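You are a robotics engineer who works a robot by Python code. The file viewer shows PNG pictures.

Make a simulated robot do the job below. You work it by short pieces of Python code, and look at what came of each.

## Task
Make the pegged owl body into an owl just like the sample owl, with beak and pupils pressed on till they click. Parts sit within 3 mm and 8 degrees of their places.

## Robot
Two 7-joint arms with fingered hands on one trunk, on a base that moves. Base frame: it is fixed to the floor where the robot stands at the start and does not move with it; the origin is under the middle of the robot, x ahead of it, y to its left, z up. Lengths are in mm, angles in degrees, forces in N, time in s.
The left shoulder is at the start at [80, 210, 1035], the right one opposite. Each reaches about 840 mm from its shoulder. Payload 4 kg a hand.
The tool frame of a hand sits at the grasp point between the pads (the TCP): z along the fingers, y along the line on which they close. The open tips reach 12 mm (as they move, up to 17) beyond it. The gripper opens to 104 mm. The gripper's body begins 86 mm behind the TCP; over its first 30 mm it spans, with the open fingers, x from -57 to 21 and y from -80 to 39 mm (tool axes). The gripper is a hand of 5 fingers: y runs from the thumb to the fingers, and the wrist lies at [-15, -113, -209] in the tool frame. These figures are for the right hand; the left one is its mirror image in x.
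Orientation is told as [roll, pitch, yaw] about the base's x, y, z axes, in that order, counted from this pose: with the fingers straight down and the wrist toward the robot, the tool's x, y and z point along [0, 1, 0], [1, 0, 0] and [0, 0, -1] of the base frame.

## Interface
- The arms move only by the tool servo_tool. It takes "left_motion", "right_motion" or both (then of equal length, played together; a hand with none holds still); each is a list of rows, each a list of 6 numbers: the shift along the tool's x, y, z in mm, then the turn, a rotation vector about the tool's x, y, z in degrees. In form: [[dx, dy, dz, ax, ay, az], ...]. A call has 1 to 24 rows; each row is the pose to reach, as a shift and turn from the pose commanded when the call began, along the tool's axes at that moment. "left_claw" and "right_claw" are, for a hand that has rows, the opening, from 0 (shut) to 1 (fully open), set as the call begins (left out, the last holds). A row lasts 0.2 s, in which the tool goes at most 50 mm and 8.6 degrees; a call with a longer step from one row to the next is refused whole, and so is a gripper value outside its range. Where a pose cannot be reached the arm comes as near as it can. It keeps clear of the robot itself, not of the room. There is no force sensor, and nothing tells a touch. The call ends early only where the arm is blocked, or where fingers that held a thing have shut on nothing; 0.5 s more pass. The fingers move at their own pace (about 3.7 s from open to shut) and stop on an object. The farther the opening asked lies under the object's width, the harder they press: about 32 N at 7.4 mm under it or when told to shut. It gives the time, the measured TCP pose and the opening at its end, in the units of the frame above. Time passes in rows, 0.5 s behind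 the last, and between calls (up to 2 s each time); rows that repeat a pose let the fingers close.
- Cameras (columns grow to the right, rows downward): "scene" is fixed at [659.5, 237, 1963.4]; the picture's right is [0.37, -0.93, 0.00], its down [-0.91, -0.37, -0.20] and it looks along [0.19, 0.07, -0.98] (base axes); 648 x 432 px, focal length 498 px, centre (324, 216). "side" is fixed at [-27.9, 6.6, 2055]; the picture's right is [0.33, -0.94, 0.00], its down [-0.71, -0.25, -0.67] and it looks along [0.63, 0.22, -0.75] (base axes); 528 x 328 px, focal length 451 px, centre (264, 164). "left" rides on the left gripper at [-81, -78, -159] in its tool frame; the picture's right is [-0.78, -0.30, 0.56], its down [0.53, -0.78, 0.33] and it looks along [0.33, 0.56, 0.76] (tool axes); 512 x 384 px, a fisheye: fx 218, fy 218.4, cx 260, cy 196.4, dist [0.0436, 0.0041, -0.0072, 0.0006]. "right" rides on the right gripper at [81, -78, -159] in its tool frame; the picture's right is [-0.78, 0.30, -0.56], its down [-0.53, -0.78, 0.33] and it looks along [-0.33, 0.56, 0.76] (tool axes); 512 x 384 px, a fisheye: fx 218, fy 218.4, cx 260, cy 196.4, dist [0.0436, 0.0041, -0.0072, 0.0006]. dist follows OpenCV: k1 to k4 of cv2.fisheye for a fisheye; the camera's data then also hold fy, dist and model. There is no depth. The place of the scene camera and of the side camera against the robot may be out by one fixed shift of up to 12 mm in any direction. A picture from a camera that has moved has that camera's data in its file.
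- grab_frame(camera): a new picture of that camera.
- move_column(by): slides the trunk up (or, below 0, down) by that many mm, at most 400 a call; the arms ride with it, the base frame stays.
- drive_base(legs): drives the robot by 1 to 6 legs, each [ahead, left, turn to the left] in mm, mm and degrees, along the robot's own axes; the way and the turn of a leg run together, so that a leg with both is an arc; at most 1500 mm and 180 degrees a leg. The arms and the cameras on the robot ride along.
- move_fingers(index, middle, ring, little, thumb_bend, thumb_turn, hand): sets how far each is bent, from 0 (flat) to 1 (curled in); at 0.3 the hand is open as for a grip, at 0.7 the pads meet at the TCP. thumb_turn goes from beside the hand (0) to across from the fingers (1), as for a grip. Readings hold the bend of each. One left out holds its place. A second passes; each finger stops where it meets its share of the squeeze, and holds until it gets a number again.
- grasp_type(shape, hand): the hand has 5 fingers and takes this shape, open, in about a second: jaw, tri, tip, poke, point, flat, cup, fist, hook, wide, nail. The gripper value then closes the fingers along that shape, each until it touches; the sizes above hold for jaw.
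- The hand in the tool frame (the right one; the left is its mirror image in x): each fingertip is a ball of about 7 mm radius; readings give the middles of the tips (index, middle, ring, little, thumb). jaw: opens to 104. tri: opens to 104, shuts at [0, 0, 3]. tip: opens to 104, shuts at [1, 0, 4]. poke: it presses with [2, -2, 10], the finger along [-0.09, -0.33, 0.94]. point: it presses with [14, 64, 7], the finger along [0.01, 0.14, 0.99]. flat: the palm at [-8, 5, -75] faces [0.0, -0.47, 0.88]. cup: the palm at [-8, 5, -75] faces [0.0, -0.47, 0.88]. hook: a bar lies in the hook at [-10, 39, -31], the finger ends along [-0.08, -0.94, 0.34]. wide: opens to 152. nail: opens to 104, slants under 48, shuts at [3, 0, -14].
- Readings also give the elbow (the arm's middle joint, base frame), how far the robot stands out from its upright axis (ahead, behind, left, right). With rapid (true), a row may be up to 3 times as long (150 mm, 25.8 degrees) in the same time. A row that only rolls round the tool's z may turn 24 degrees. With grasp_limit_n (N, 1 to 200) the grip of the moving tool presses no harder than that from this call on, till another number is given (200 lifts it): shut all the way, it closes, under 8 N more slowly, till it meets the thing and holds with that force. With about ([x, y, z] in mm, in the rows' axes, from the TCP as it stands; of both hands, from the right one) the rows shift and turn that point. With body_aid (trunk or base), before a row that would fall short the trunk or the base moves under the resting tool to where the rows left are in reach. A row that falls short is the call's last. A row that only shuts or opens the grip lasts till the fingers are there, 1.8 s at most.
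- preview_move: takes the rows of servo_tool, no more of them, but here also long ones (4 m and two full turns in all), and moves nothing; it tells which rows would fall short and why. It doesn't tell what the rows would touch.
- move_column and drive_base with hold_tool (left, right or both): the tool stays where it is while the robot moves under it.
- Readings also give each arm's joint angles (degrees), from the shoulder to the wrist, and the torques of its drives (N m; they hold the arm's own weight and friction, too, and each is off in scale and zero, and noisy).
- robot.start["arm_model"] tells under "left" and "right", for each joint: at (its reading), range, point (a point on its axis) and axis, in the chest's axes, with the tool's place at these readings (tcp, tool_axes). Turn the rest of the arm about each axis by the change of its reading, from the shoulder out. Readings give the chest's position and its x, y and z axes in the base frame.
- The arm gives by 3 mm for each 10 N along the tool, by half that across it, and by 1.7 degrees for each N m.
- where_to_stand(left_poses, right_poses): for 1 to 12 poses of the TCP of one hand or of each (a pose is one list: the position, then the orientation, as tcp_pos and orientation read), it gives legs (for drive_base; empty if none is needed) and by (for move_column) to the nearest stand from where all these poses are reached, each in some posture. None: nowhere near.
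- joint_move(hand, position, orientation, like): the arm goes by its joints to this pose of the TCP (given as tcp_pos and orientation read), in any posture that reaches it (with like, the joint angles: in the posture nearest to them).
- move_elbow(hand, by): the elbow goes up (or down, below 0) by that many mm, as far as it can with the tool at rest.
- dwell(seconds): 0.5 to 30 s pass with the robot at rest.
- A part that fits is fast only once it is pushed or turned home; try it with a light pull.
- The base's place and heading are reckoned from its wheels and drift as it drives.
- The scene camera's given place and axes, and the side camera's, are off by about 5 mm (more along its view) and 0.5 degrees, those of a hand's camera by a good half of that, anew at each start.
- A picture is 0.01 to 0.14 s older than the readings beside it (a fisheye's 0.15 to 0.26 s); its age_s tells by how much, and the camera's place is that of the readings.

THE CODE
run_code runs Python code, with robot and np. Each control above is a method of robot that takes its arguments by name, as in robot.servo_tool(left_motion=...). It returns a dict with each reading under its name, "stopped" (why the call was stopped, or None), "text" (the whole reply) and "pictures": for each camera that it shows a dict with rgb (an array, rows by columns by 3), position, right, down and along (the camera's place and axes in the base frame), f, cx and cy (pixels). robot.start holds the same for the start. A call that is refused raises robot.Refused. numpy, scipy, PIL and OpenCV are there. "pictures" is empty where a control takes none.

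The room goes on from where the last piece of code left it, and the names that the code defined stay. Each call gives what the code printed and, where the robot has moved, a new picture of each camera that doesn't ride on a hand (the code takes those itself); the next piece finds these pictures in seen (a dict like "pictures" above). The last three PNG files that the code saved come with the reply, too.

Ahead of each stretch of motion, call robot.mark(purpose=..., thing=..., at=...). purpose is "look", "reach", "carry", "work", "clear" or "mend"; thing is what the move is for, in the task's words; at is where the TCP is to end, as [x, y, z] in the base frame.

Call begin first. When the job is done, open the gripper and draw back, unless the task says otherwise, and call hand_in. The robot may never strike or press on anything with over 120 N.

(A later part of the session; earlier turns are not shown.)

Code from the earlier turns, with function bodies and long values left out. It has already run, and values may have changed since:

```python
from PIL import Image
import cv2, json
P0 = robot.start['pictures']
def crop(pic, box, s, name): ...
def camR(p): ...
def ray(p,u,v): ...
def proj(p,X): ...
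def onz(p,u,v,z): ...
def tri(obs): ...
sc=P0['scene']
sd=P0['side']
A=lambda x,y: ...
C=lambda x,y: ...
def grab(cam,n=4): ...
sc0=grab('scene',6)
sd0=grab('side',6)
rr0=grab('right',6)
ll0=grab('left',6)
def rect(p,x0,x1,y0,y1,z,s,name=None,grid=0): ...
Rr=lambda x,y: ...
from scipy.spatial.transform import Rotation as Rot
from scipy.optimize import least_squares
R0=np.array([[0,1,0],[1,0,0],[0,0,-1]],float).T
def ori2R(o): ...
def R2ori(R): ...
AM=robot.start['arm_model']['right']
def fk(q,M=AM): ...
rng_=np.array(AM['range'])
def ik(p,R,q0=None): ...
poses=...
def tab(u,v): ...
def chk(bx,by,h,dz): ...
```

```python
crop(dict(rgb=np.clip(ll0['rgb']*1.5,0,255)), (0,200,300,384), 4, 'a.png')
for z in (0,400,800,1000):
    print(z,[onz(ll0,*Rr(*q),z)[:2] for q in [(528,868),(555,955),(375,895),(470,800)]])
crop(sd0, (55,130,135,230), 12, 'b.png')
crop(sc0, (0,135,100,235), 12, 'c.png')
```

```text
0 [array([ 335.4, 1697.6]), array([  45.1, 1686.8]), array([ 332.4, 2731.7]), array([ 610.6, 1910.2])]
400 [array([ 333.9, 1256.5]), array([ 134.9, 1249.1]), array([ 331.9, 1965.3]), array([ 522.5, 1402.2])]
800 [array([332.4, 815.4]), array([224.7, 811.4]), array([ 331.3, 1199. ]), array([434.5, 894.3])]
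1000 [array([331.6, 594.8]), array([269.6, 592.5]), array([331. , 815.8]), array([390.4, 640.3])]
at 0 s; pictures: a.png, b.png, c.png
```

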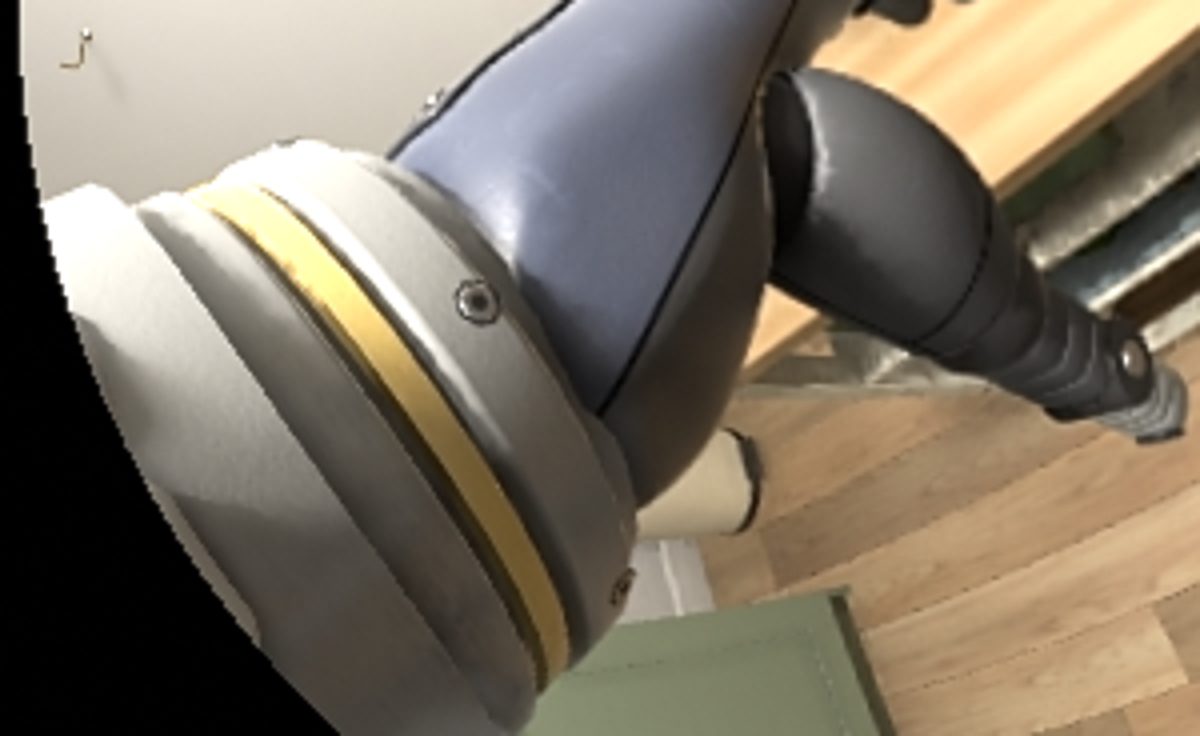

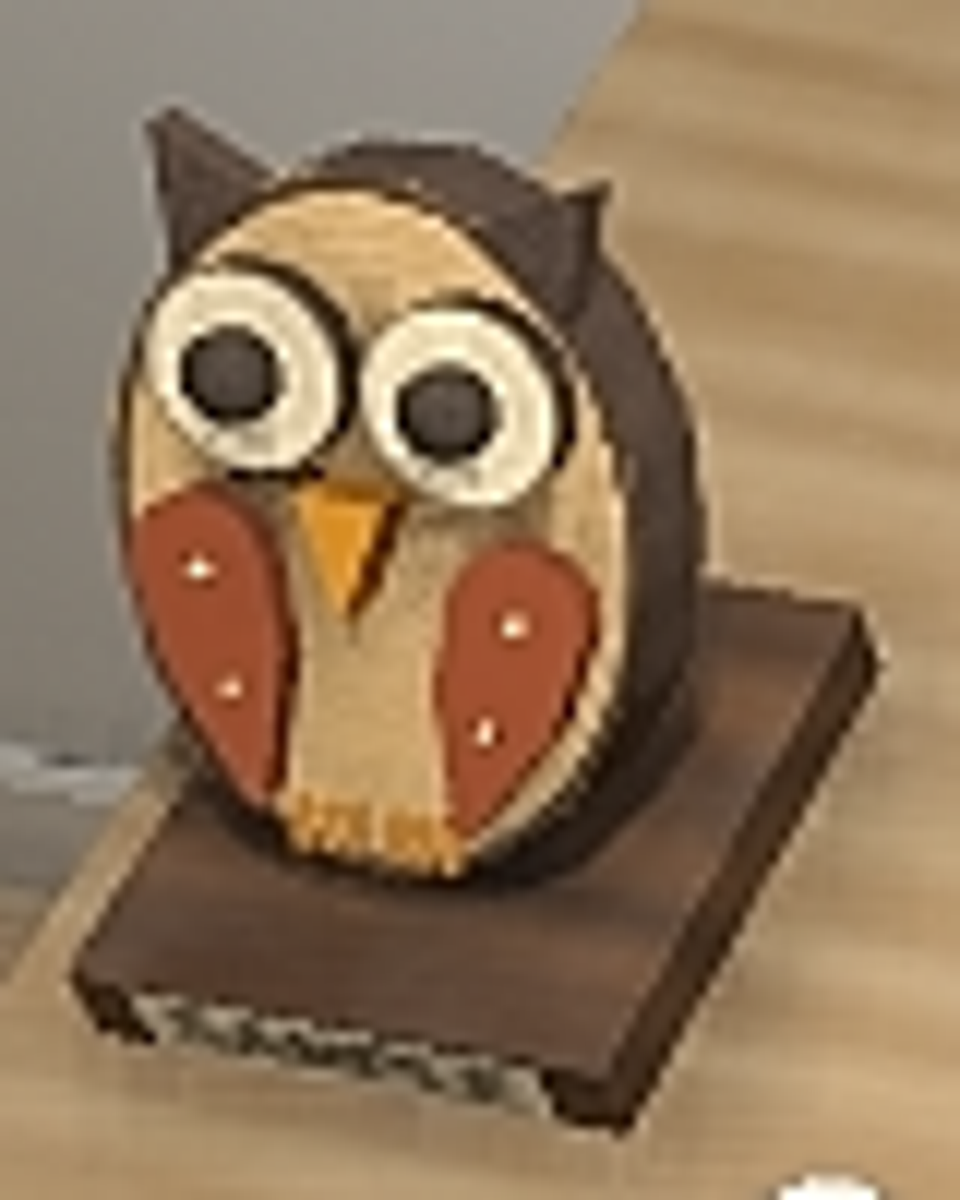

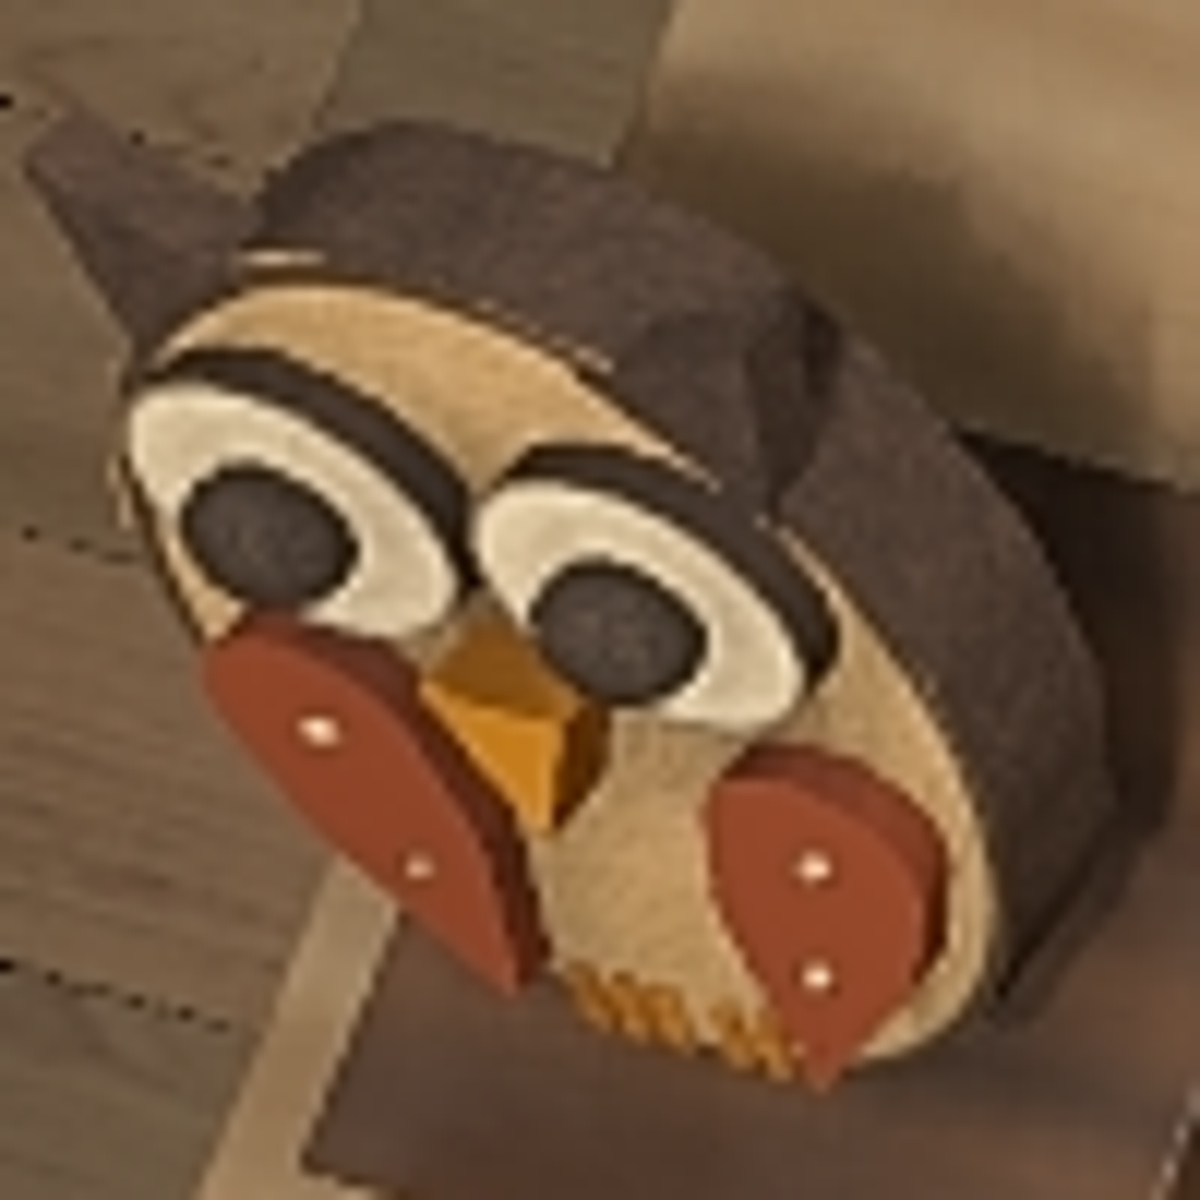

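```python
robot.mark(purpose="reach", thing="owl parts on the mat", at=[587,749,1125])
r=robot.move_column(by=170, hold_tool='right'); print(r['stopped'], r['right_tcp_pos'], r['right_joint angles'])
r=robot.drive_base(legs=[[232,370,0],[0,0,45]]); print(r['text'])
```

```text
None [516.9, 18.5, 1124.6] [-54.3, 69.9, 29.2, 87.6, -50.0, -106.6, -0.7]
time: 8.1
left_tcp_pos: [253.6, 925.2, 1282.9]
left_orientation: [0.0, 0.2, 45.1]
left_gripper_width: 103.6
left_shape: jaw
left_bend: [0.3, 0.3, 0.3, 0.3, 0.3, 0.97]
left_fingertips: [[-5.9, 58.5, 2.4], [10.9, 59.8, 3.5], [28.5, 60.7, -0.1], [42.6, 57.4, -18.8], [0.3, -59.3, 2.1]]
left_joint angles: [70.3, 99.8, -29.9, 88.9, 85.4, -115.3, 18.7]
left_joint torques: [0.01, 11.09, 4.91, -1.11, -0.34, 0.57, -0.2]
left_elbow: [1.6, 840.0, 1240.9]
right_tcp_pos: [585.0, 749.1, 1124.2]
right_orientation: [-0.3, 0.1, 45.1]
right_gripper_width: 103.5
right_shape: jaw
right_bend: [0.3, 0.3, 0.3, 0.3, 0.3, 0.97]
right_fingertips: [[6.2, 58.4, 3.0], [-11.0, 59.1, 4.3], [-28.3, 59.0, -0.7], [-43.1, 57.7, -18.2], [0.1, -59.3, 1.8]]
right_joint angles: [-54.2, 70.0, 29.2, 87.6, -50.0, -106.6, -0.7]
right_joint torques: [-0.77, 12.75, -3.02, 0.98, 0.21, 0.48, -0.16]
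right_elbow: [380.4, 549.1, 1086.9]
trunk travel left (down, up): [-581.0, 259.0]
robot x, y, heading: [230.1, 369.0, 45.2]
stands out: [593.0, 270.0, 561.0, 298.0]
chest position: [231.8, 372.9, 1206.6]
chest axes: [[0.7054, 0.7088, -0.0025], [-0.7088, 0.7054, -0.0016], [0.0007, 0.0029, 1.0]]
at 8 s; pictures: scene, side
```

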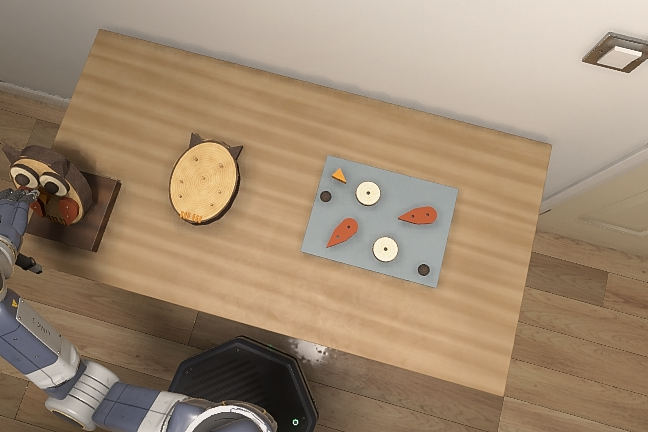

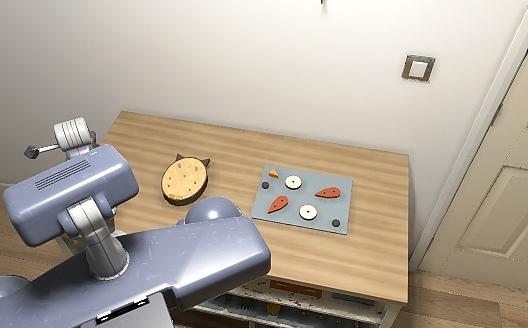

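```python
last=r
def grab(cam,n=8):
    ps=[robot.grab_frame(camera=cam) for _ in range(n)]
    p=dict(ps[-1]['pictures'][cam])
    st=np.array([q['pictures'][cam]['rgb'] for q in ps],float)
    p['rgb']=st.mean(0); p['sd']=st.std(0).mean(); p['dif']=[round(float(np.abs(s-st[-1]).mean()),1) for s in st]
    p['tcp']=np.array(last['right_tcp_pos']); p['ori']=np.array(last['right_orientation']); p['tips']=np.array(last['right_fingertips']); p['q']=last['right_joint angles']
    return p
import time
t=time.time(); rr1=grab('right'); print(time.time()-t); ll1=grab('left')
print(rr1['dif'], ll1['dif'])
crop(rr1,(0,0,512,384),2.5,'a.png'); crop(ll1,(0,0,512,384),2.5,'b.png')
print({a:b for a,b in rr1.items() if a!='rgb'})
```

```text
4.922665119171143
[3.2, 4.1, 2.7, 4.6, 3.2, 2.8, 6.0, 0.0] [15.6, 1.8, 1.5, 7.7, 12.0, 11.4, 3.0, 0.0]
{'position': array([ 471.1,  750.7, 1283.7]), 'right': array([ 0.8, -0.3,  0.6]), 'down': array([-0.2, -0.9, -0.3]), 'along': array([ 0.6,  0.2, -0.8]), 'f': 218.0, 'cx': 260.0, 'cy': 196.4, 'fy': 218.4, 'dist': array([ 0.,  0., -0.,  0.]), 'model': 'fisheye', 'age_s': 0.221, 'sd': np.float64(3.569552058048872), 'dif': [3.2, 4.1, 2.7, 4.6, 3.2, 2.8, 6.0, 0.0], 'tcp': array([ 585. ,  749.1, 1124.2]), 'ori': array([-0.3,  0.1, 45.1]), 'tips': array([[  6.2,  58.4,   3. ],
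       [-11. ,  59.1,   4.3],
       [-28.3,  59. ,  -0.7],
       [-43.1,  57.7, -18.2],
       [  0.1, -59.3,   1.8]]), 'q': [-54.2, 70.0, 29.2, 87.6, -50.0, -106.6, -0.7]}
at 8 s; pictures: a.png, b.png
```

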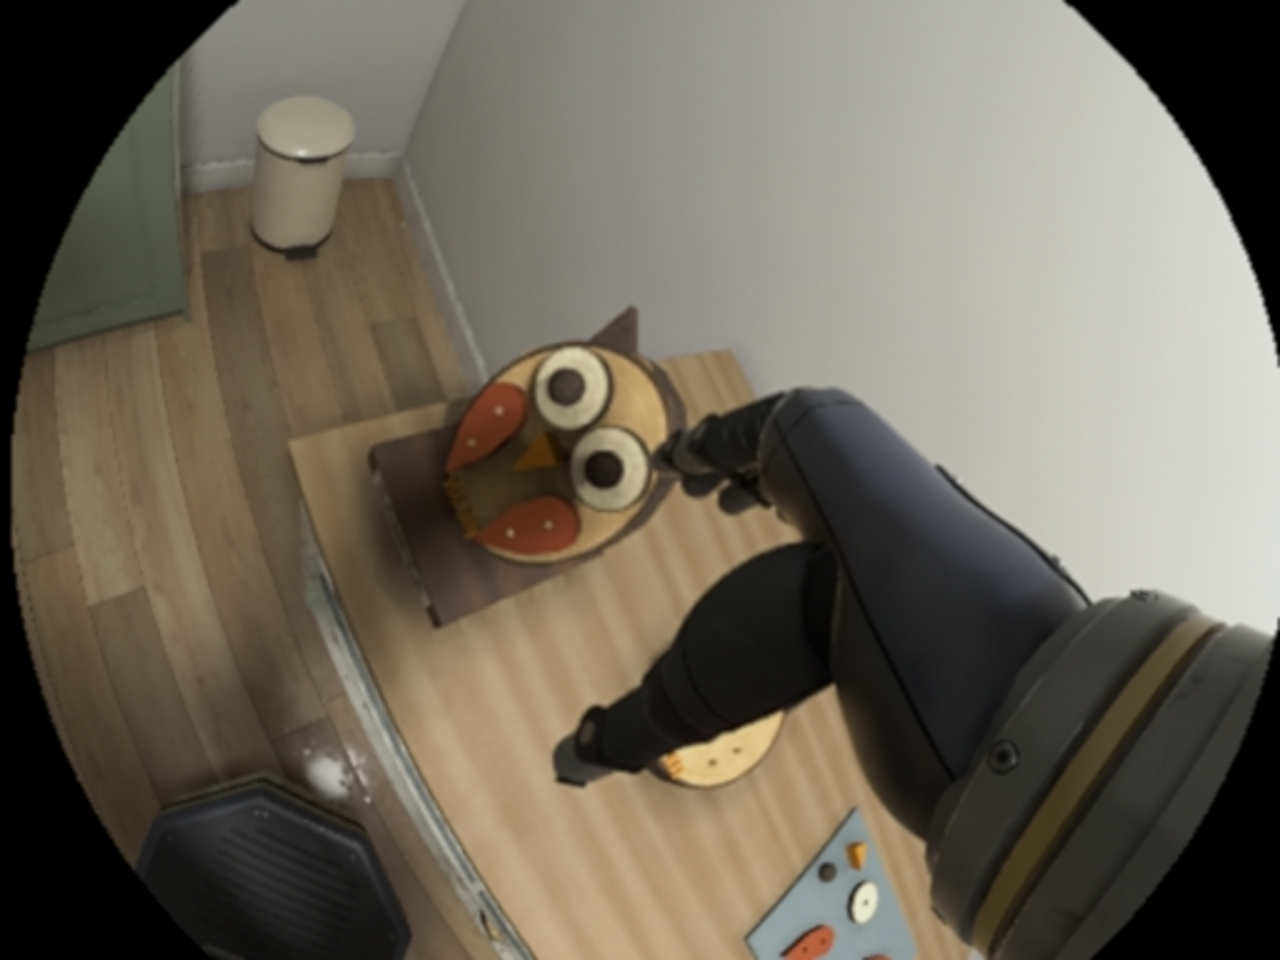

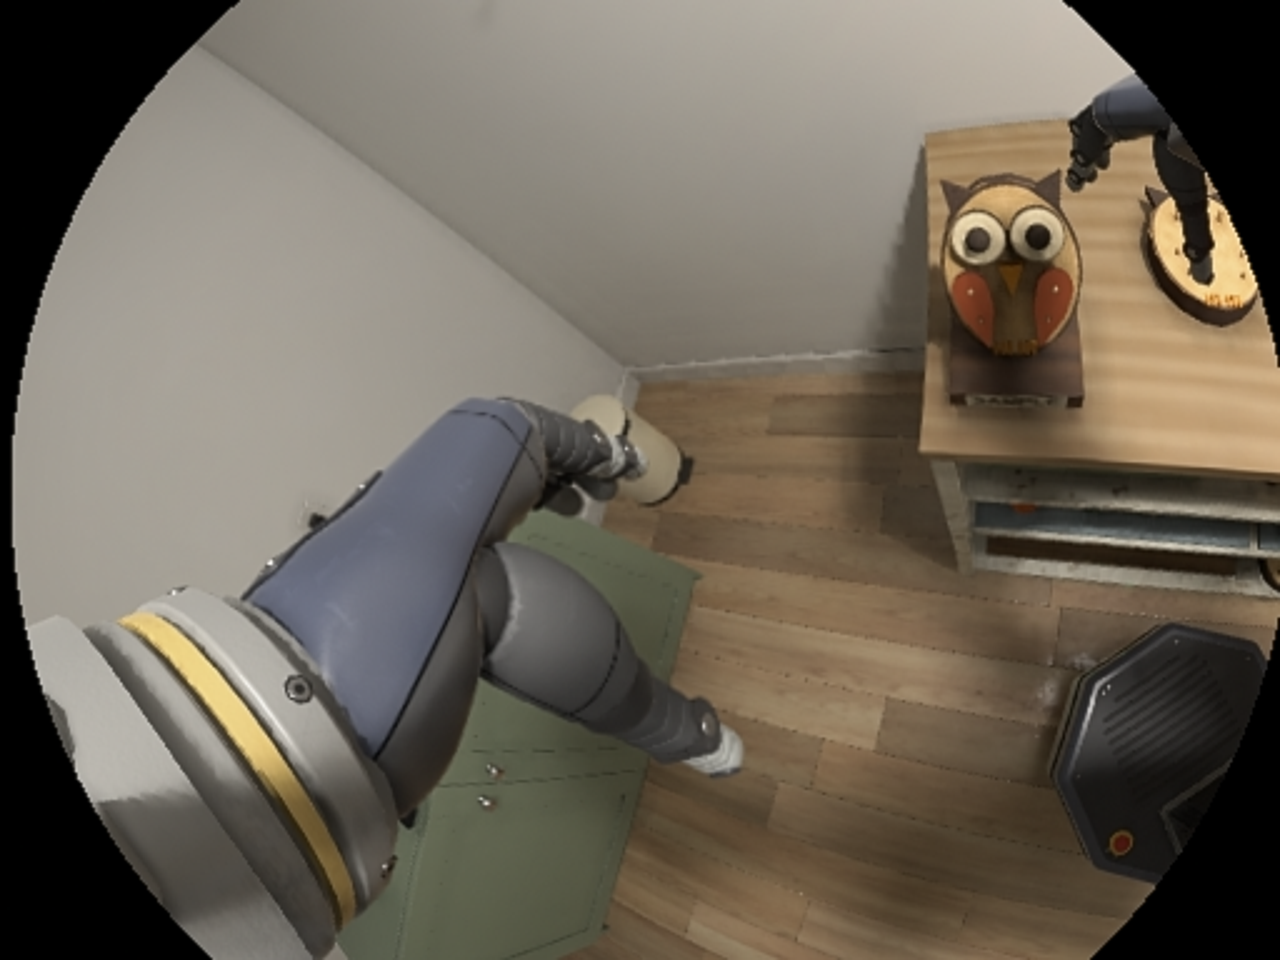

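```python
from scipy.interpolate import PchipInterpolator
cmd={'p':np.array(last['right_tcp_pos'],float),'R':ori2R([-0.2,0.1,45.1])}
log=[]
def mkrows(ps,Rs):
    return [list(map(float,np.r_[cmd['R'].T@(p-cmd['p']), Rot.from_matrix(cmd['R'].T@R).as_rotvec(degrees=True)])) for p,R in zip(ps,Rs)]
def plan(wps,v=35,w=6,hold=0,nmin=1):
    W=np.array([np.r_[cmd['p'],R2ori(cmd['R'])]]+[np.array(x,float) for x in wps])
    d=np.maximum(np.linalg.norm(np.diff(W[:,:3],axis=0),axis=1)/v,np.linalg.norm(np.diff(W[:,3:],axis=0),axis=1)/w)+1e-3
    s=np.r_[0,np.cumsum(d)]; f=PchipInterpolator(s,W)
    n=int(min(24-hold,max(nmin,np.ceil(s[-1]*1.15))))
    t=np.arange(1,n+1)/n; t=0.55*t+0.45*(3*t**2-2*t**3)
    Q=f(t*s[-1]); Q=np.vstack([Q]+[Q[-1:]]*hold)
    return [q[:3] for q in Q],[ori2R(q[3:]) for q in Q]
def show(r):
    print('t',r['time'],'stopped',r['stopped'],'| tcp',r['right_tcp_pos'],r['right_orientation'],'| cmd',cmd['p'],R2ori(cmd['R']),'| w',r['right_gripper_width'])
    print('  tips',r['right_fingertips'],'bend',r['right_bend']); print('  q',r['right_joint angles'],'tau',r['right_joint torques'],'elbow',r['right_elbow'],'chest',r['chest position'])
def go(wps,claw=None,v=35,w=6,hold=0,nmin=1,**kw):
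    global last
    ps,Rs=plan(wps,v,w,hold,nmin); rows=mkrows(ps,Rs)
    if claw is not None: kw['right_claw']=float(claw)
    r=robot.servo_tool(right_motion=rows,**kw); last=r
    cmd['p'],cmd['R']=ps[-1].copy(),Rs[-1].copy()
    log.append((cmd['p'].copy(),R2ori(cmd['R']),{k:v for k,v in r.items() if k!='pictures'}))
    show(r)
    if r['stopped']: print(r['text'][:600])
    return r
def prev(wps,**k):
    ps,Rs=plan(wps,**k); print(robot.preview_move(right_motion=mkrows(ps,Rs))['text'])
prev([[680,640,1090,0,0,43],[790,540,960,0,0,40],[880,290,910,0,0,35],[960,108,860,0,0,29]])
robot.mark(purpose="reach", thing="wing", at=[968,110,820])
last=robot.grasp_type(shape='tri',hand='right'); show(last)
go([[680,640,1085,0,0,43],[790,540,950,0,0,40]],claw=0.7)
V={}
V['a1']=grab('right',5); crop(V['a1'],(0,0,512,384),2.5,'a.png')
```

```text
every row is in reach
right fingertips at the last pose, as now bent (base frame): [[1006.0, 140.0, 857.0], [1016.0, 125.0, 856.0], [1024.0, 110.0, 860.0], [1029.0, 96.0, 879.0], [907.0, 78.0, 858.0]]
t 9.0 stopped None | tcp [583.7, 748.1, 1125.2] [-0.3, 0.1, 45.1] | cmd [ 585.   749.1 1124.2] [-0.2  0.1 45.1] | w 102.0
  tips [[8.1, 58.2, 3.2], [-8.7, 59.1, 3.5], [-25.5, -8.2, -51.6], [-35.9, -8.9, -57.5], [0.1, -59.3, 1.8]] bend [0.31, 0.3, 0.93, 0.93, 0.3, 0.97]
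  q [-54.3, 70.0, 29.2, 87.6, -50.1, -106.6, -0.7] tau [-0.08, 12.9, -2.94, 0.95, 0.29, 0.53, -0.23] elbow [381.5, 549.4, 1087.2] chest [231.3, 372.9, 1206.7]
t 12.0 stopped None | tcp [784.1, 537.3, 953.3] [0.0, 0.2, 40.1] | cmd [790. 540. 950.] [ 0.  0. 40.] | w 72.1
  tips [[8.9, 43.0, 3.1], [-9.0, 43.9, 4.0], [-24.7, -6.6, -56.4], [-37.1, -7.5, -61.9], [0.0, -44.3, 2.8]] bend [0.42, 0.42, 0.95, 0.96, 0.43, 0.99]
  q [-36.7, 52.0, 68.6, 107.5, -28.3, -91.3, -42.6] tau [-0.54, 8.75, -3.74, 2.02, 0.74, 0.29, -0.2] elbow [449.4, 511.2, 1016.0] chest [231.7, 372.5, 1207.1]
at 12 s; pictures: scene, side, a.png
```

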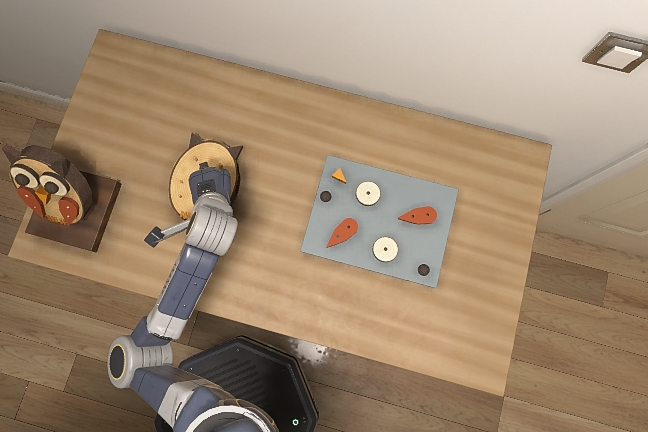

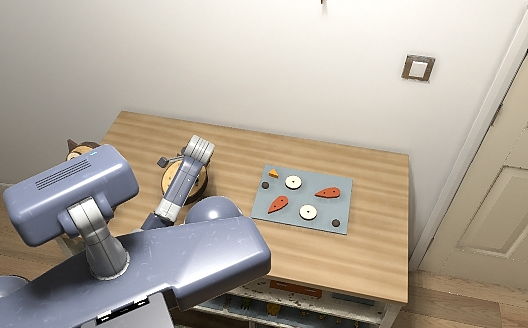

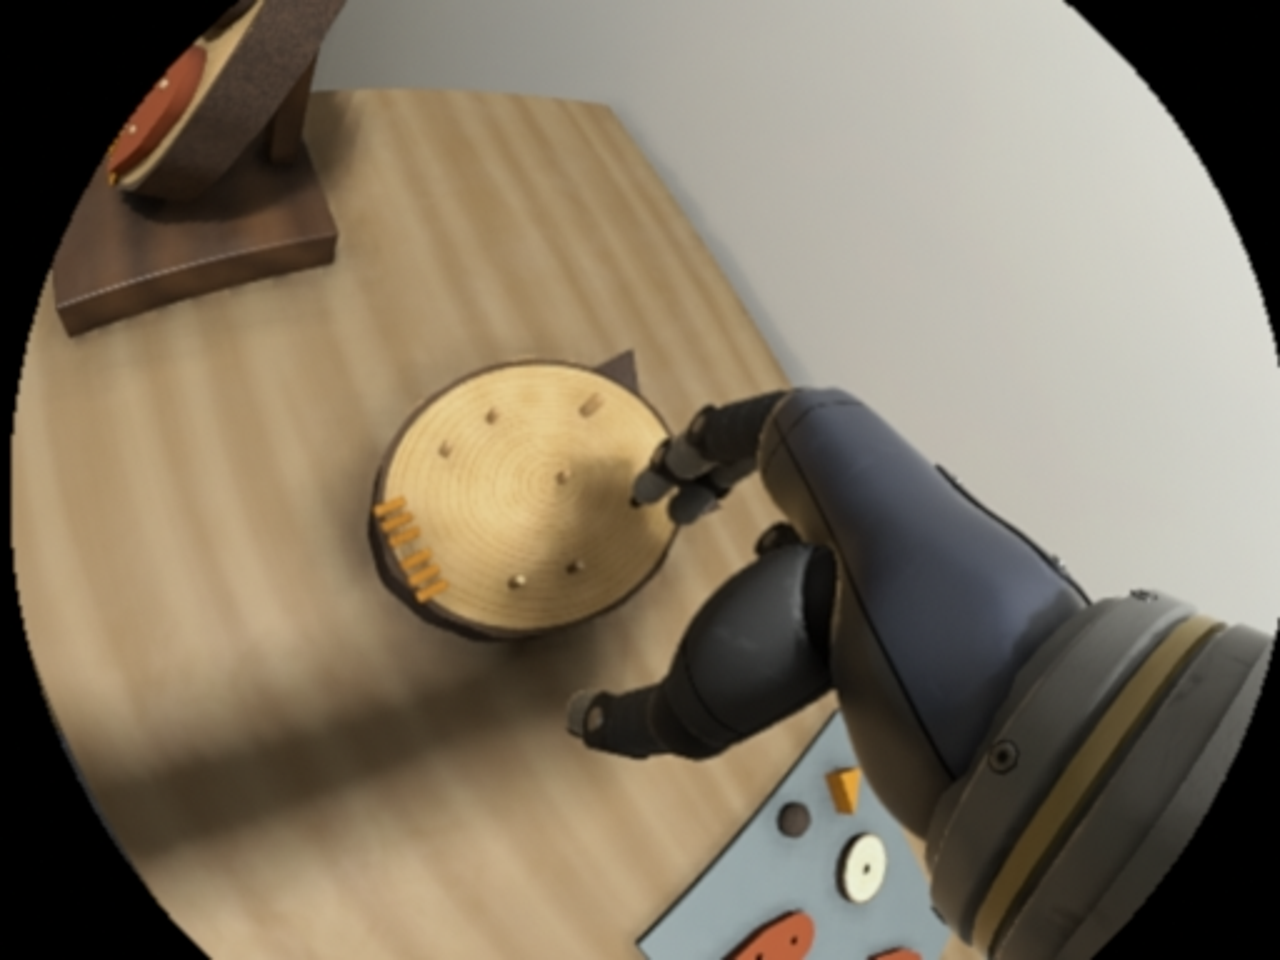

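```python
np.set_printoptions(precision=2,suppress=True,linewidth=170)
P0['right']['tcp']=np.array(robot.start['right_tcp_pos']); P0['right']['ori']=np.array(robot.start['right_orientation'])
for p in (P0['right'],rr1,V['a1']):
    R=ori2R(p['ori']); print(R.T@(p['position']-p['tcp']), np.round((R.T@camR(p)).T.ravel()*1000))
print(last['pictures'].keys())
for k,p in last['pictures'].items(): print(k,p['position'])
print(V['a1']['position'])
for rd in (robot.start,r,last):
    p,R,_=fk(rd['right_joint angles']); Cx=np.array(rd['chest axes']).T
    print(Cx@p+rd['chest position']-rd['right_tcp_pos'],R2ori(Cx@R))
print(last['text'])
```

```text
[  79.55  -77.98 -158.74] [-776.  296. -557. -535. -776.  333. -334.  557.  761.]
[  80.97  -79.54 -159.79] [-778.  296. -555. -534. -777.  334. -332.  556.  762.]
[  79.82  -78.58 -159.33] [-778.  294. -555. -532. -778.  333. -334.  555.  762.]
dict_keys([])
[ 673.   548.1 1112.9]
[-2.52 -3.67  2.62] [ 0.02 -0.06 -0.06]
[-1.84 -3.59  3.3 ] [-0.03 -0.02 45.13]
[-1.49 -2.26  1.95] [ 0.15  0.02 40.09]
time: 12.0
left_tcp_pos: [253.9, 924.9, 1282.3]
left_orientation: [0.0, 0.1, 45.1]
left_gripper_width: 103.6
left_shape: jaw
left_bend: [0.3, 0.3, 0.3, 0.3, 0.3, 0.97]
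left_fingertips: [[-5.9, 58.5, 2.4], [10.9, 59.8, 3.5], [28.5, 60.7, -0.1], [42.6, 57.4, -18.8], [0.3, -59.3, 2.1]]
left_joint angles: [70.5, 99.6, -29.9, 88.9, 85.4, -115.3, 18.5]
left_joint torques: [-0.59, 11.05, 4.88, -0.8, -0.4, 0.66, -0.17]
left_elbow: [-1.1, 841.3, 1240.0]
right_tcp_pos: [784.1, 537.3, 953.3]
right_orientation: [0.0, 0.2, 40.1]
right_gripper_width: 72.1
right_shape: tri
right_bend: [0.42, 0.42, 0.95, 0.96, 0.43, 0.99]
right_fingertips: [[8.9, 43.0, 3.1], [-9.0, 43.9, 4.0], [-24.7, -6.6, -56.4], [-37.1, -7.5, -61.9], [0.0, -44.3, 2.8]]
right_joint angles: [-36.7, 52.0, 68.6, 107.5, -28.3, -91.3, -42.6]
right_joint torques: [-0.54, 8.75, -3.74, 2.02, 0.74, 0.29, -0.2]
right_elbow: [449.4, 511.2, 1016.0]
right joints allow a turn about the tool's z of: [190.0, -140.0]
trunk travel left (down, up): [-581.0, 259.0]
robot x, y, heading: [230.1, 369.0, 45.2]
stands out: [580.0, 270.0, 561.0, 337.0]
chest position: [231.7, 372.5, 1207.1]
chest axes: [[0.7055, 0.7087, -0.0022], [-0.7087, 0.7055, -0.0014], [0.0006, 0.0025, 1.0]]
at 12 s; pictures: none, as the robot has not moved
```

```python
go([[880,285,895,0,0,35]],claw=0.56,hold=1)
V['a2']=grab('right',5); crop(V['a2'],(0,0,512,384),2.5,'a.png')
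```

```text
t 15.3 stopped None | tcp [879.0, 281.5, 893.0] [0.1, 0.1, 34.8] | cmd [880. 285. 895.] [ 0.  0. 35.] | w 57.8
  tips [[9.2, 36.0, 3.5], [-9.1, 36.3, 3.9], [-25.2, -7.3, -54.9], [-37.1, -7.5, -61.9], [-1.2, -36.9, 3.1]] bend [0.47, 0.48, 0.95, 0.96, 0.48, 1.0]
  q [10.1, 50.2, 73.2, 94.5, -12.7, -98.2, -74.4] tau [-0.05, 10.33, -3.64, 1.89, 1.09, -0.21, -0.21] elbow [611.5, 424.2, 1008.9] chest [233.8, 371.5, 1204.7]
at 15 s; pictures: scene, side, a.png
```

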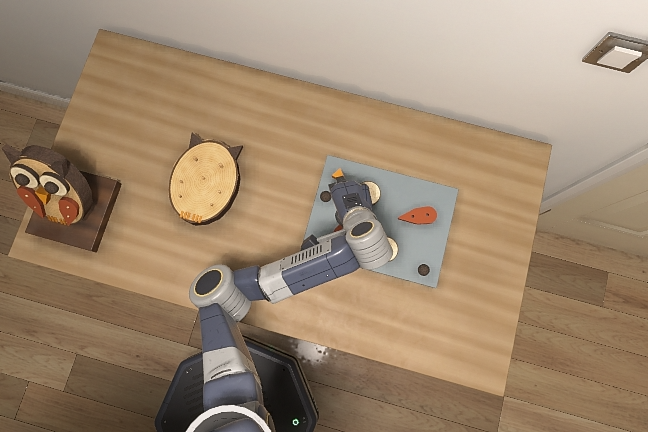

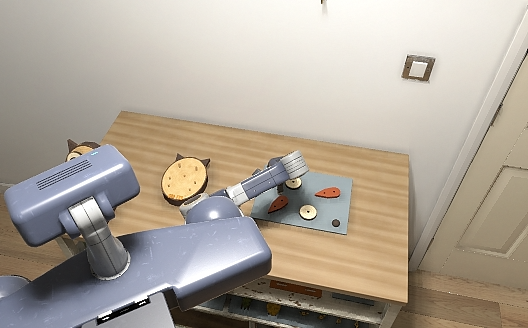

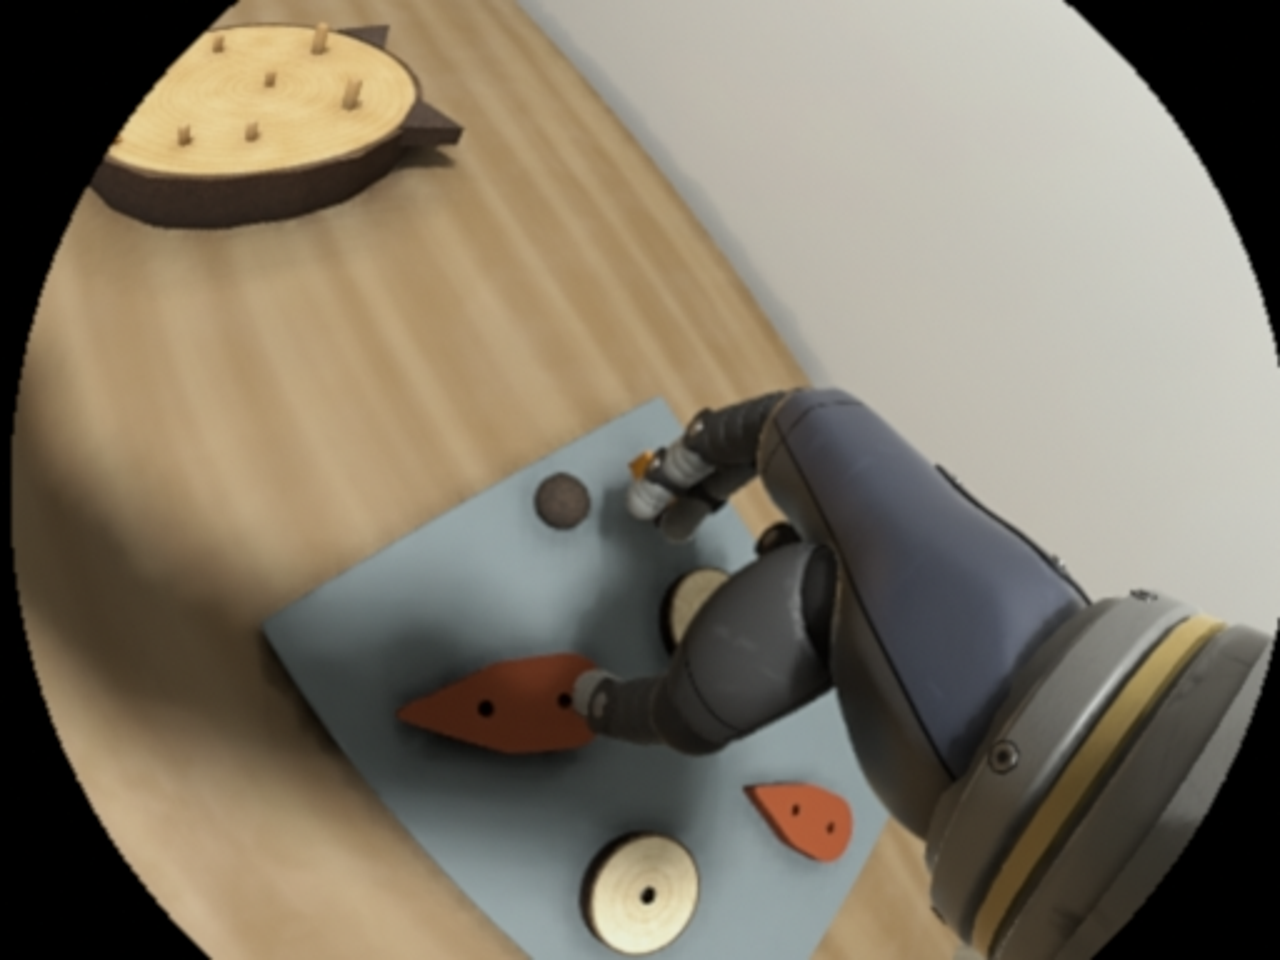

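```python
print(last['chest axes'])
p=V['a2']
print(onz(p,*Rr(830,828),810),onz(p,*Rr(796,810),810),onz(p,*Rr(486,708),810),onz(p,*Rr(648,896),810))
go([[955,125,868,0,0,29]],hold=1)
V['a3']=grab('right',5); crop(V['a3'],(0,0,512,384),2.5,'a.png')
```

```text
[[0.7055, 0.7087, -0.0022], [-0.7087, 0.7055, -0.0004], [0.0013, 0.0018, 1.0]]
[974.53  69.88 810.  ] [956.98 103.37 810.  ] [831.22 265.57 810.  ] [848.3  138.59 810.  ]
t 17.8 stopped None | tcp [952.7, 125.3, 869.8] [0.3, -0.1, 29.0] | cmd [955. 125. 868.] [ 0.  0. 29.] | w 57.8
  tips [[8.3, 36.0, 4.1], [-9.1, 36.3, 3.9], [-25.2, -7.3, -54.9], [-37.1, -7.5, -61.9], [-1.2, -36.9, 3.1]] bend [0.47, 0.48, 0.95, 0.96, 0.48, 1.0]
  q [43.9, 59.6, 66.4, 61.9, -15.6, -88.3, -81.1] tau [-0.5, 13.15, -3.2, 2.19, 1.1, -0.26, -0.17] elbow [691.8, 299.9, 1046.1] chest [233.3, 371.0, 1205.0]
at 18 s; pictures: scene, side, a.png
```

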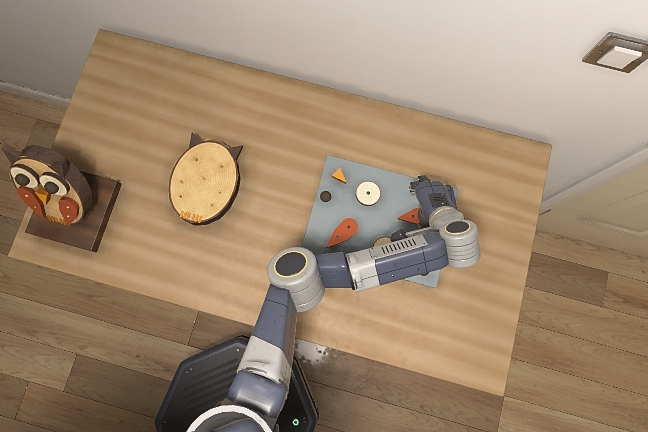

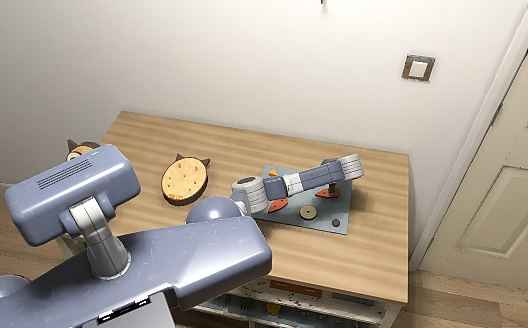

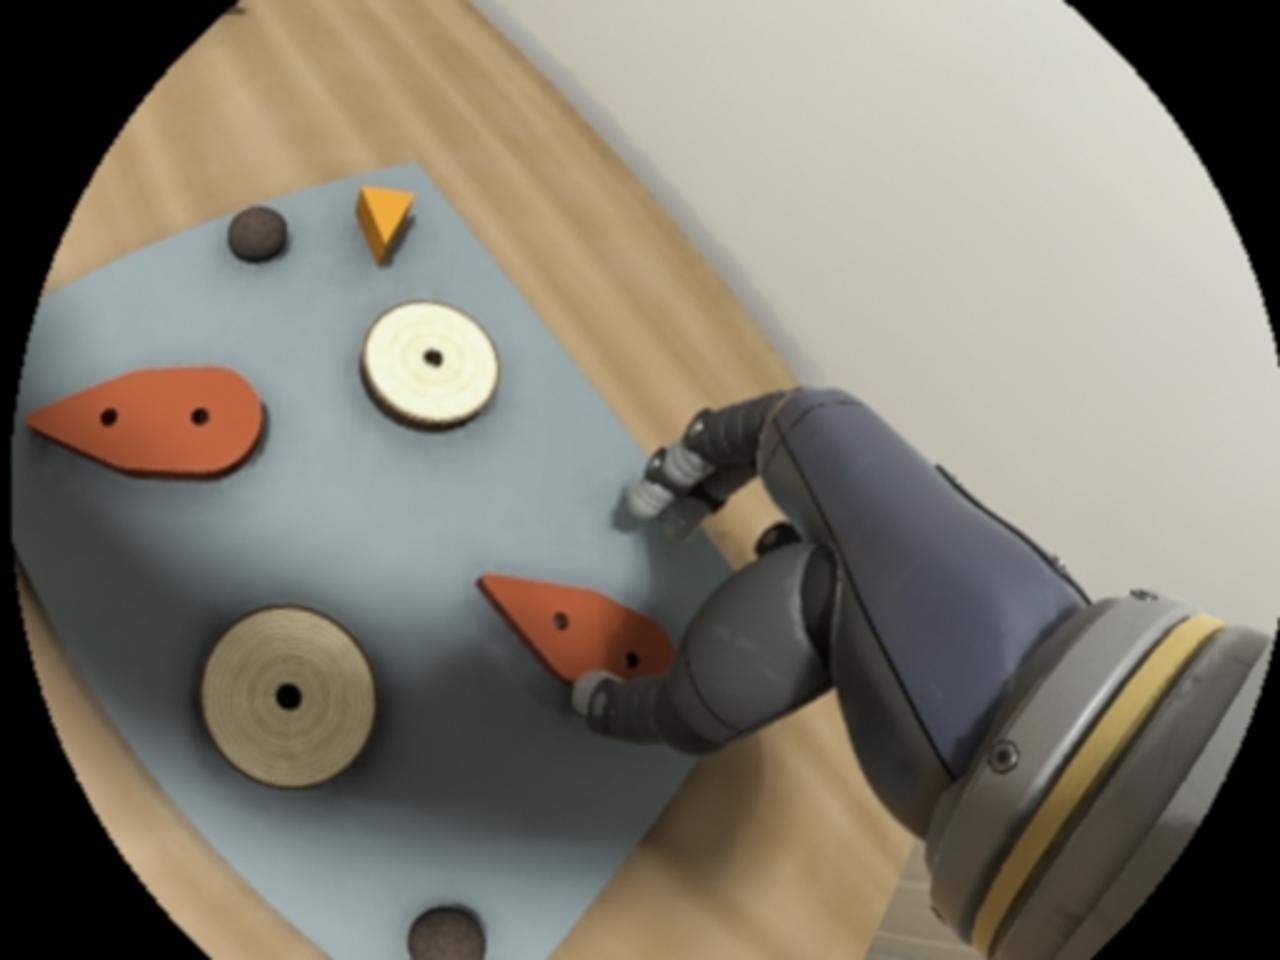

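```python
V['r1']=rr1; V['r0']=rr0; V['l0']=ll0; V['l1']=ll1; V['sc']=sc0; V['sd']=sd0
B=lambda x,y:(290+x/6-0.5,140+y/6-0.5)
D=lambda x,y:(240+x/9-0.5,150+y/9-0.5)
E=lambda x,y:(55+x/12-0.5,130+y/12-0.5)
F=lambda x,y:(x/12-0.5,135+y/12-0.5)
clk={
'a3':dict(w1a=(200,416),w1b=(109,416),w2a=(632,660),w2b=(560,621),d1=(433,357),d2=(289,696),m1=(416,162),k1=(361,185),k2=(415,194),k3=(383,236)),
'a2':dict(w1a=(565,701),w1b=(486,708),w2a=(830,828),w2b=(796,810),d2=(648,896),m1=(660,396),m4=(262,626),earR=(464,128),earL=(390,24)),
'a1':dict(w1a=(794,940),d1=(866,869),m4=(638,943),earL=(633,349),s1=(57,308),s2=(336,233),t1=(610,104),k1=(826,772),k2=(859,768),k3=(851,809)),
'r1':dict(d1=(866,902),w1a=(822,942),m1=(854,808),m4=(746,938),t1=(731,349),t4=(289,441),s1=(436,606),p1=(499,411),p2=(471,442),p3=(548,525),p4=(510,533)),
'r0':dict(w1a=(417,241),w1b=(390,248),w2a=(569,277),w2b=(542,269),d1=(470,209),d2=(481,299),m1=(414,147),m2=(619,271),m3=(567,399),m4=(303,256),earR=(278,77),t2=(737,282),t3=(672,634)),
'l0':dict(w1a=(745,251),w1b=(745,271),w2a=(808,152),w2b=(798,166),d1=(723,212),d2=(815,211),m1=(644,256),m2=(806,117),m3=(926,171),m4=(726,338),earR=(543,351),t2=(831,38),t3=(1157,159)),
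'l1':dict(t1=(925,133),t4=(919,449),p1=(971,291),p2=(980,320),p3=(1057,289),p4=(1050,318),s1=(1083,395)),
}
OBS={v:{k:np.array(Rr(*q)) for k,q in d.items()} for v,d in clk.items()}
OBS['sc']={k:np.array(q) for k,q in dict(w1a=B(352,521),w1b=B(286,580),w2a=B(825,447),w2b=B(737,457),d1=B(470,318),d2=B(573,654),m1=B(225,91),m2=B(1011,296),m3=B(877,887),m4=B(64,666),k1=B(251,211),k2=B(301,166),k3=B(338,250),earL=A(962,113),earR=A(1215,178),s1=A(457,700),s2=A(587,352),p1=F(318,730),p2=F(418,867),p3=F(813,866),p4=F(817,976),t1=(99.5,28.5),t2=(551,144.5),t3=(504,395.5)).items()}
OBS['sd']={k:np.array(q) for k,q in dict(w1a=D(378,454),w1b=D(315,507),w2a=D(845,374),w2b=D(760,385),d1=D(480,285),d2=D(612,554),m1=D(226,130),m2=D(1015,258),m4=D(90,600),earL=C(893,232),earR=C(1120,270),p1=E(198,567),p2=E(231,687),p3=E(514,626),p4=E(486,732),s1=E(615,1082),s2=E(860,608)).items()}
def blob(p,uv,r,sign=-1,ch=0):
    im=np.asarray(p['rgb'],np.float32)[...,ch]; uv=np.array(uv,float)
    g=np.arange(-r*1.3,r*1.3+.01,0.25); X,Y=np.meshgrid(g,g); rr=np.hypot(X,Y)
    for _ in range(5):
        s=cv2.remap(im,(X+uv[0]).astype(np.float32),(Y+uv[1]).astype(np.float32),cv2.INTER_CUBIC)
        bg=np.median(s[(rr>r)&(rr<r*1.3)]); w=sign*(s-bg)*(rr<r); w=np.clip(w-0.3*w.max(),0,0.4*w.max())
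        uv=uv+np.array([(w*X).sum(),(w*Y).sum()])/w.sum()
    return uv
for v,d in OBS.items():
    for k in d:
        if k[0] in 'wd': d[k]=blob(V[v],d[k],7 if (v=='a3' and k[0]=='d') else 5 if v in('a2','a3') else 2.8)
        if k[0]=='p': d[k]=blob(V[v],d[k],2.8,1,1)
def pert(p,d,m=np.zeros(6),base=None):
    q=dict(p); R=camR(p); o=np.array(p['position'],float)
    o=o+R@m[:3]+d[:3]; R=Rot.from_rotvec(d[3:],degrees=True).as_matrix()@R@Rot.from_rotvec(m[3:],degrees=True).as_matrix()
    if base is not None:
        Rb=Rot.from_euler('z',base[2],degrees=True).as_matrix(); o=Rb@o+[base[0],base[1],0]; R=Rb@R
    q['position']=o; q['right'],q['down'],q['along']=R.T; return q
names=sorted({k for d in OBS.values() for k in d}); views=list(OBS)
X0=np.array([tri([(V[v],*OBS[v][k]) for v in views if k in OBS[v]])[0] for k in names])
def cams(x):
    out={}
    for i,v in enumerate(views):
        m=x[0:6] if v[0] in 'ar' else x[6:12] if v[0]=='l' else np.zeros(6)
        out[v]=pert(V[v],x[15+6*i:21+6*i],m,x[12:15] if v in('r0','l0','sc','sd') else None)
    return out
n0=15+6*len(views)
def res(x):
    cs=cams(x); X=x[n0:].reshape(-1,3); o=[x[0:6]/[3,3,3,.3,.3,.3],x[6:12]/[3,3,3,.3,.3,.3],x[12:15]/[50,50,5]]
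    for i,v in enumerate(views):
        o.append(x[15+6*i:21+6*i]/([9,9,12,.5,.5,.5] if v[0]=='s' else [.6,.6,.6,.08,.08,.08]))
        ks=list(OBS[v]); sg=np.array([.2 if k[0] in 'wdp' else .6 for k in ks])[:,None]
        o.append(((proj(cs[v],X[[names.index(k) for k in ks]])-np.array([OBS[v][k] for k in ks]))/sg).ravel())
    return np.concatenate(o)
s=least_squares(res,np.r_[np.zeros(n0),X0.ravel()],loss='soft_l1')
cov=np.sqrt(np.diag(np.linalg.inv(s.jac.T@s.jac)))
print(s.cost,len(s.fun),'mount',s.x[:6],cov[:6],'left',s.x[6:12],'base',s.x[12:15])
CS=cams(s.x); PT=dict(zip(names,s.x[n0:].reshape(-1,3))); xBA=s.x.copy()
for i,v in enumerate(views): print(v,s.x[15+6*i:21+6*i],{k:round(float(np.linalg.norm(proj(CS[v],PT[k])-OBS[v][k])),1) for k in OBS[v]})
for i,k in enumerate(names): print(k,PT[k],cov[n0+3*i:n0+3*i+3])
```

```text
86.9398553312412 297 mount [-0.37 -1.39  1.5  -0.23  0.39  0.02] [2.34 2.54 2.67 0.11 0.17 0.11] left [ 0.02  1.29 -1.9   0.   -0.07 -0.05] base [-4.67 -2.8   0.07]
a3 [-0.01  0.09 -0.26 -0.02  0.03 -0.02] {'w1a': 0.1, 'w1b': 0.1, 'w2a': 0.0, 'w2b': 0.0, 'd1': 0.0, 'd2': 0.0, 'm1': 0.4, 'k1': 0.5, 'k2': 0.1, 'k3': 0.3}
a2 [-0.35 -0.02 -0.02 -0.03  0.01  0.02] {'w1a': 0.0, 'w1b': 0.0, 'w2a': 0.2, 'w2b': 0.1, 'd2': 0.1, 'm1': 0.1, 'm4': 0.5, 'earR': 0.4, 'earL': 0.2}
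a1 [ 0.48  0.19 -0.32  0.02 -0.   -0.  ] {'w1a': 0.1, 'd1': 0.1, 'm4': 0.4, 'earL': 0.3, 's1': 0.4, 's2': 0.5, 't1': 0.6, 'k1': 4.6, 'k2': 0.3, 'k3': 0.4}
r1 [-0.04 -0.08  0.37 -0.01 -0.05  0.01] {'d1': 0.1, 'w1a': 0.2, 'm1': 1.3, 'm4': 0.4, 't1': 0.2, 't4': 0.5, 's1': 7.0, 'p1': 0.1, 'p2': 0.3, 'p3': 0.3, 'p4': 0.2}
r0 [-0.03 -0.08  0.21  0.03 -0.02 -0.03] {'w1a': 0.1, 'w1b': 0.0, 'w2a': 0.0, 'w2b': 0.3, 'd1': 0.1, 'd2': 0.1, 'm1': 0.7, 'm2': 0.2, 'm3': 0.7, 'm4': 0.2, 'earR': 0.4, 't2': 0.3, 't3': 0.5}
l0 [ 0.07  0.1   0.17  0.01 -0.05  0.04] {'w1a': 0.2, 'w1b': 0.1, 'w2a': 1.0, 'w2b': 3.8, 'd1': 0.1, 'd2': 0.1, 'm1': 0.2, 'm2': 0.4, 'm3': 0.6, 'm4': 1.5, 'earR': 0.6, 't2': 0.4, 't3': 0.1}
l1 [-0.03 -0.17 -0.13 -0.03  0.02 -0.03] {'t1': 0.4, 't4': 0.7, 'p1': 0.2, 'p2': 0.4, 'p3': 0.4, 'p4': 0.6, 's1': 1.7}
sc [-8.62 -5.95 -3.08  0.08  0.04  0.18] {'w1a': 0.1, 'w1b': 0.3, 'w2a': 0.2, 'w2b': 0.0, 'd1': 0.1, 'd2': 0.1, 'm1': 0.2, 'm2': 0.1, 'm3': 0.1, 'm4': 0.4, 'k1': 0.5, 'k2': 0.3, 'k3': 1.7, 'earL': 0.4, 'earR': 0.2, 's1': 0.3, 's2': 0.6, 'p1': 0.0, 'p2': 0.3, 'p3': 0.2, 'p4': 0.1, 't1': 0.3, 't2': 0.2, 't3': 0.3}
sd [-1.31  0.18  3.21  0.16  0.03  0.04] {'w1a': 0.0, 'w1b': 0.1, 'w2a': 0.1, 'w2b': 0.1, 'd1': 0.1, 'd2': 0.1, 'm1': 0.1, 'm2': 0.2, 'm4': 0.8, 'earL': 0.2, 'earR': 0.2, 'p1': 0.1, 'p2': 0.1, 'p3': 0.1, 'p4': 0.2, 's1': 1.4, 's2': 0.1}
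d1 [946.03 243.2  842.43] [2.83 2.64 2.84]
d2 [839.11 160.11 841.5 ] [2.65 2.53 2.81]
earL [922.99 677.22 859.88] [3.24 3.15 3.2 ]
earR [937.67 554.8  858.72] [3.23 3.17 3.3 ]
k1 [953.15 338.62 846.1 ] [2.96 2.86 3.2 ]
k2 [975.76 325.97 848.12] [3.   2.82 3.  ]
k3 [950.02 304.27 847.93] [2.94 2.81 3.02]
m1 [999.54 366.58 830.08] [3.15 2.85 3.11]
m2 [1036.75   51.17  831.37] [3.61 2.96 4.04]
m3 [801.57  23.36 831.77] [3.08 2.81 4.51]
m4 [763.94 337.   827.37] [2.69 2.6  2.94]
p1 [642.62 902.2  949.3 ] [2.93 2.81 3.17]
p2 [626.88 891.8  920.62] [2.94 2.83 3.31]
p3 [653.37 811.21 948.79] [2.83 2.75 3.  ]
p4 [636.14 817.62 920.13] [2.83 2.75 3.04]
s1 [585.92 773.31 847.78] [2.9  3.17 3.53]
s2 [752.34 791.19 851.36] [3.29 4.16 4.81]
t1 [1094.35 1025.17  825.01] [4.32 4.21 4.17]
t2 [1226.69 -120.95  824.08] [4.66 3.79 4.96]
t3 [ 638.97 -194.72  818.69] [2.84 3.41 4.63]
t4 [502.08 953.29 829.16] [3.34 4.39 8.72]
w1a [854.83 255.86 841.75] [2.7  2.57 2.77]
w1b [824.35 270.6  841.2 ] [2.66 2.55 2.77]
w2a [949.64  98.92 841.88] [2.83 2.64 2.95]
w2b [933.69 128.76 841.37] [2.8  2.61 2.92]
at 18 s; pictures: none, as the robot has not moved
```

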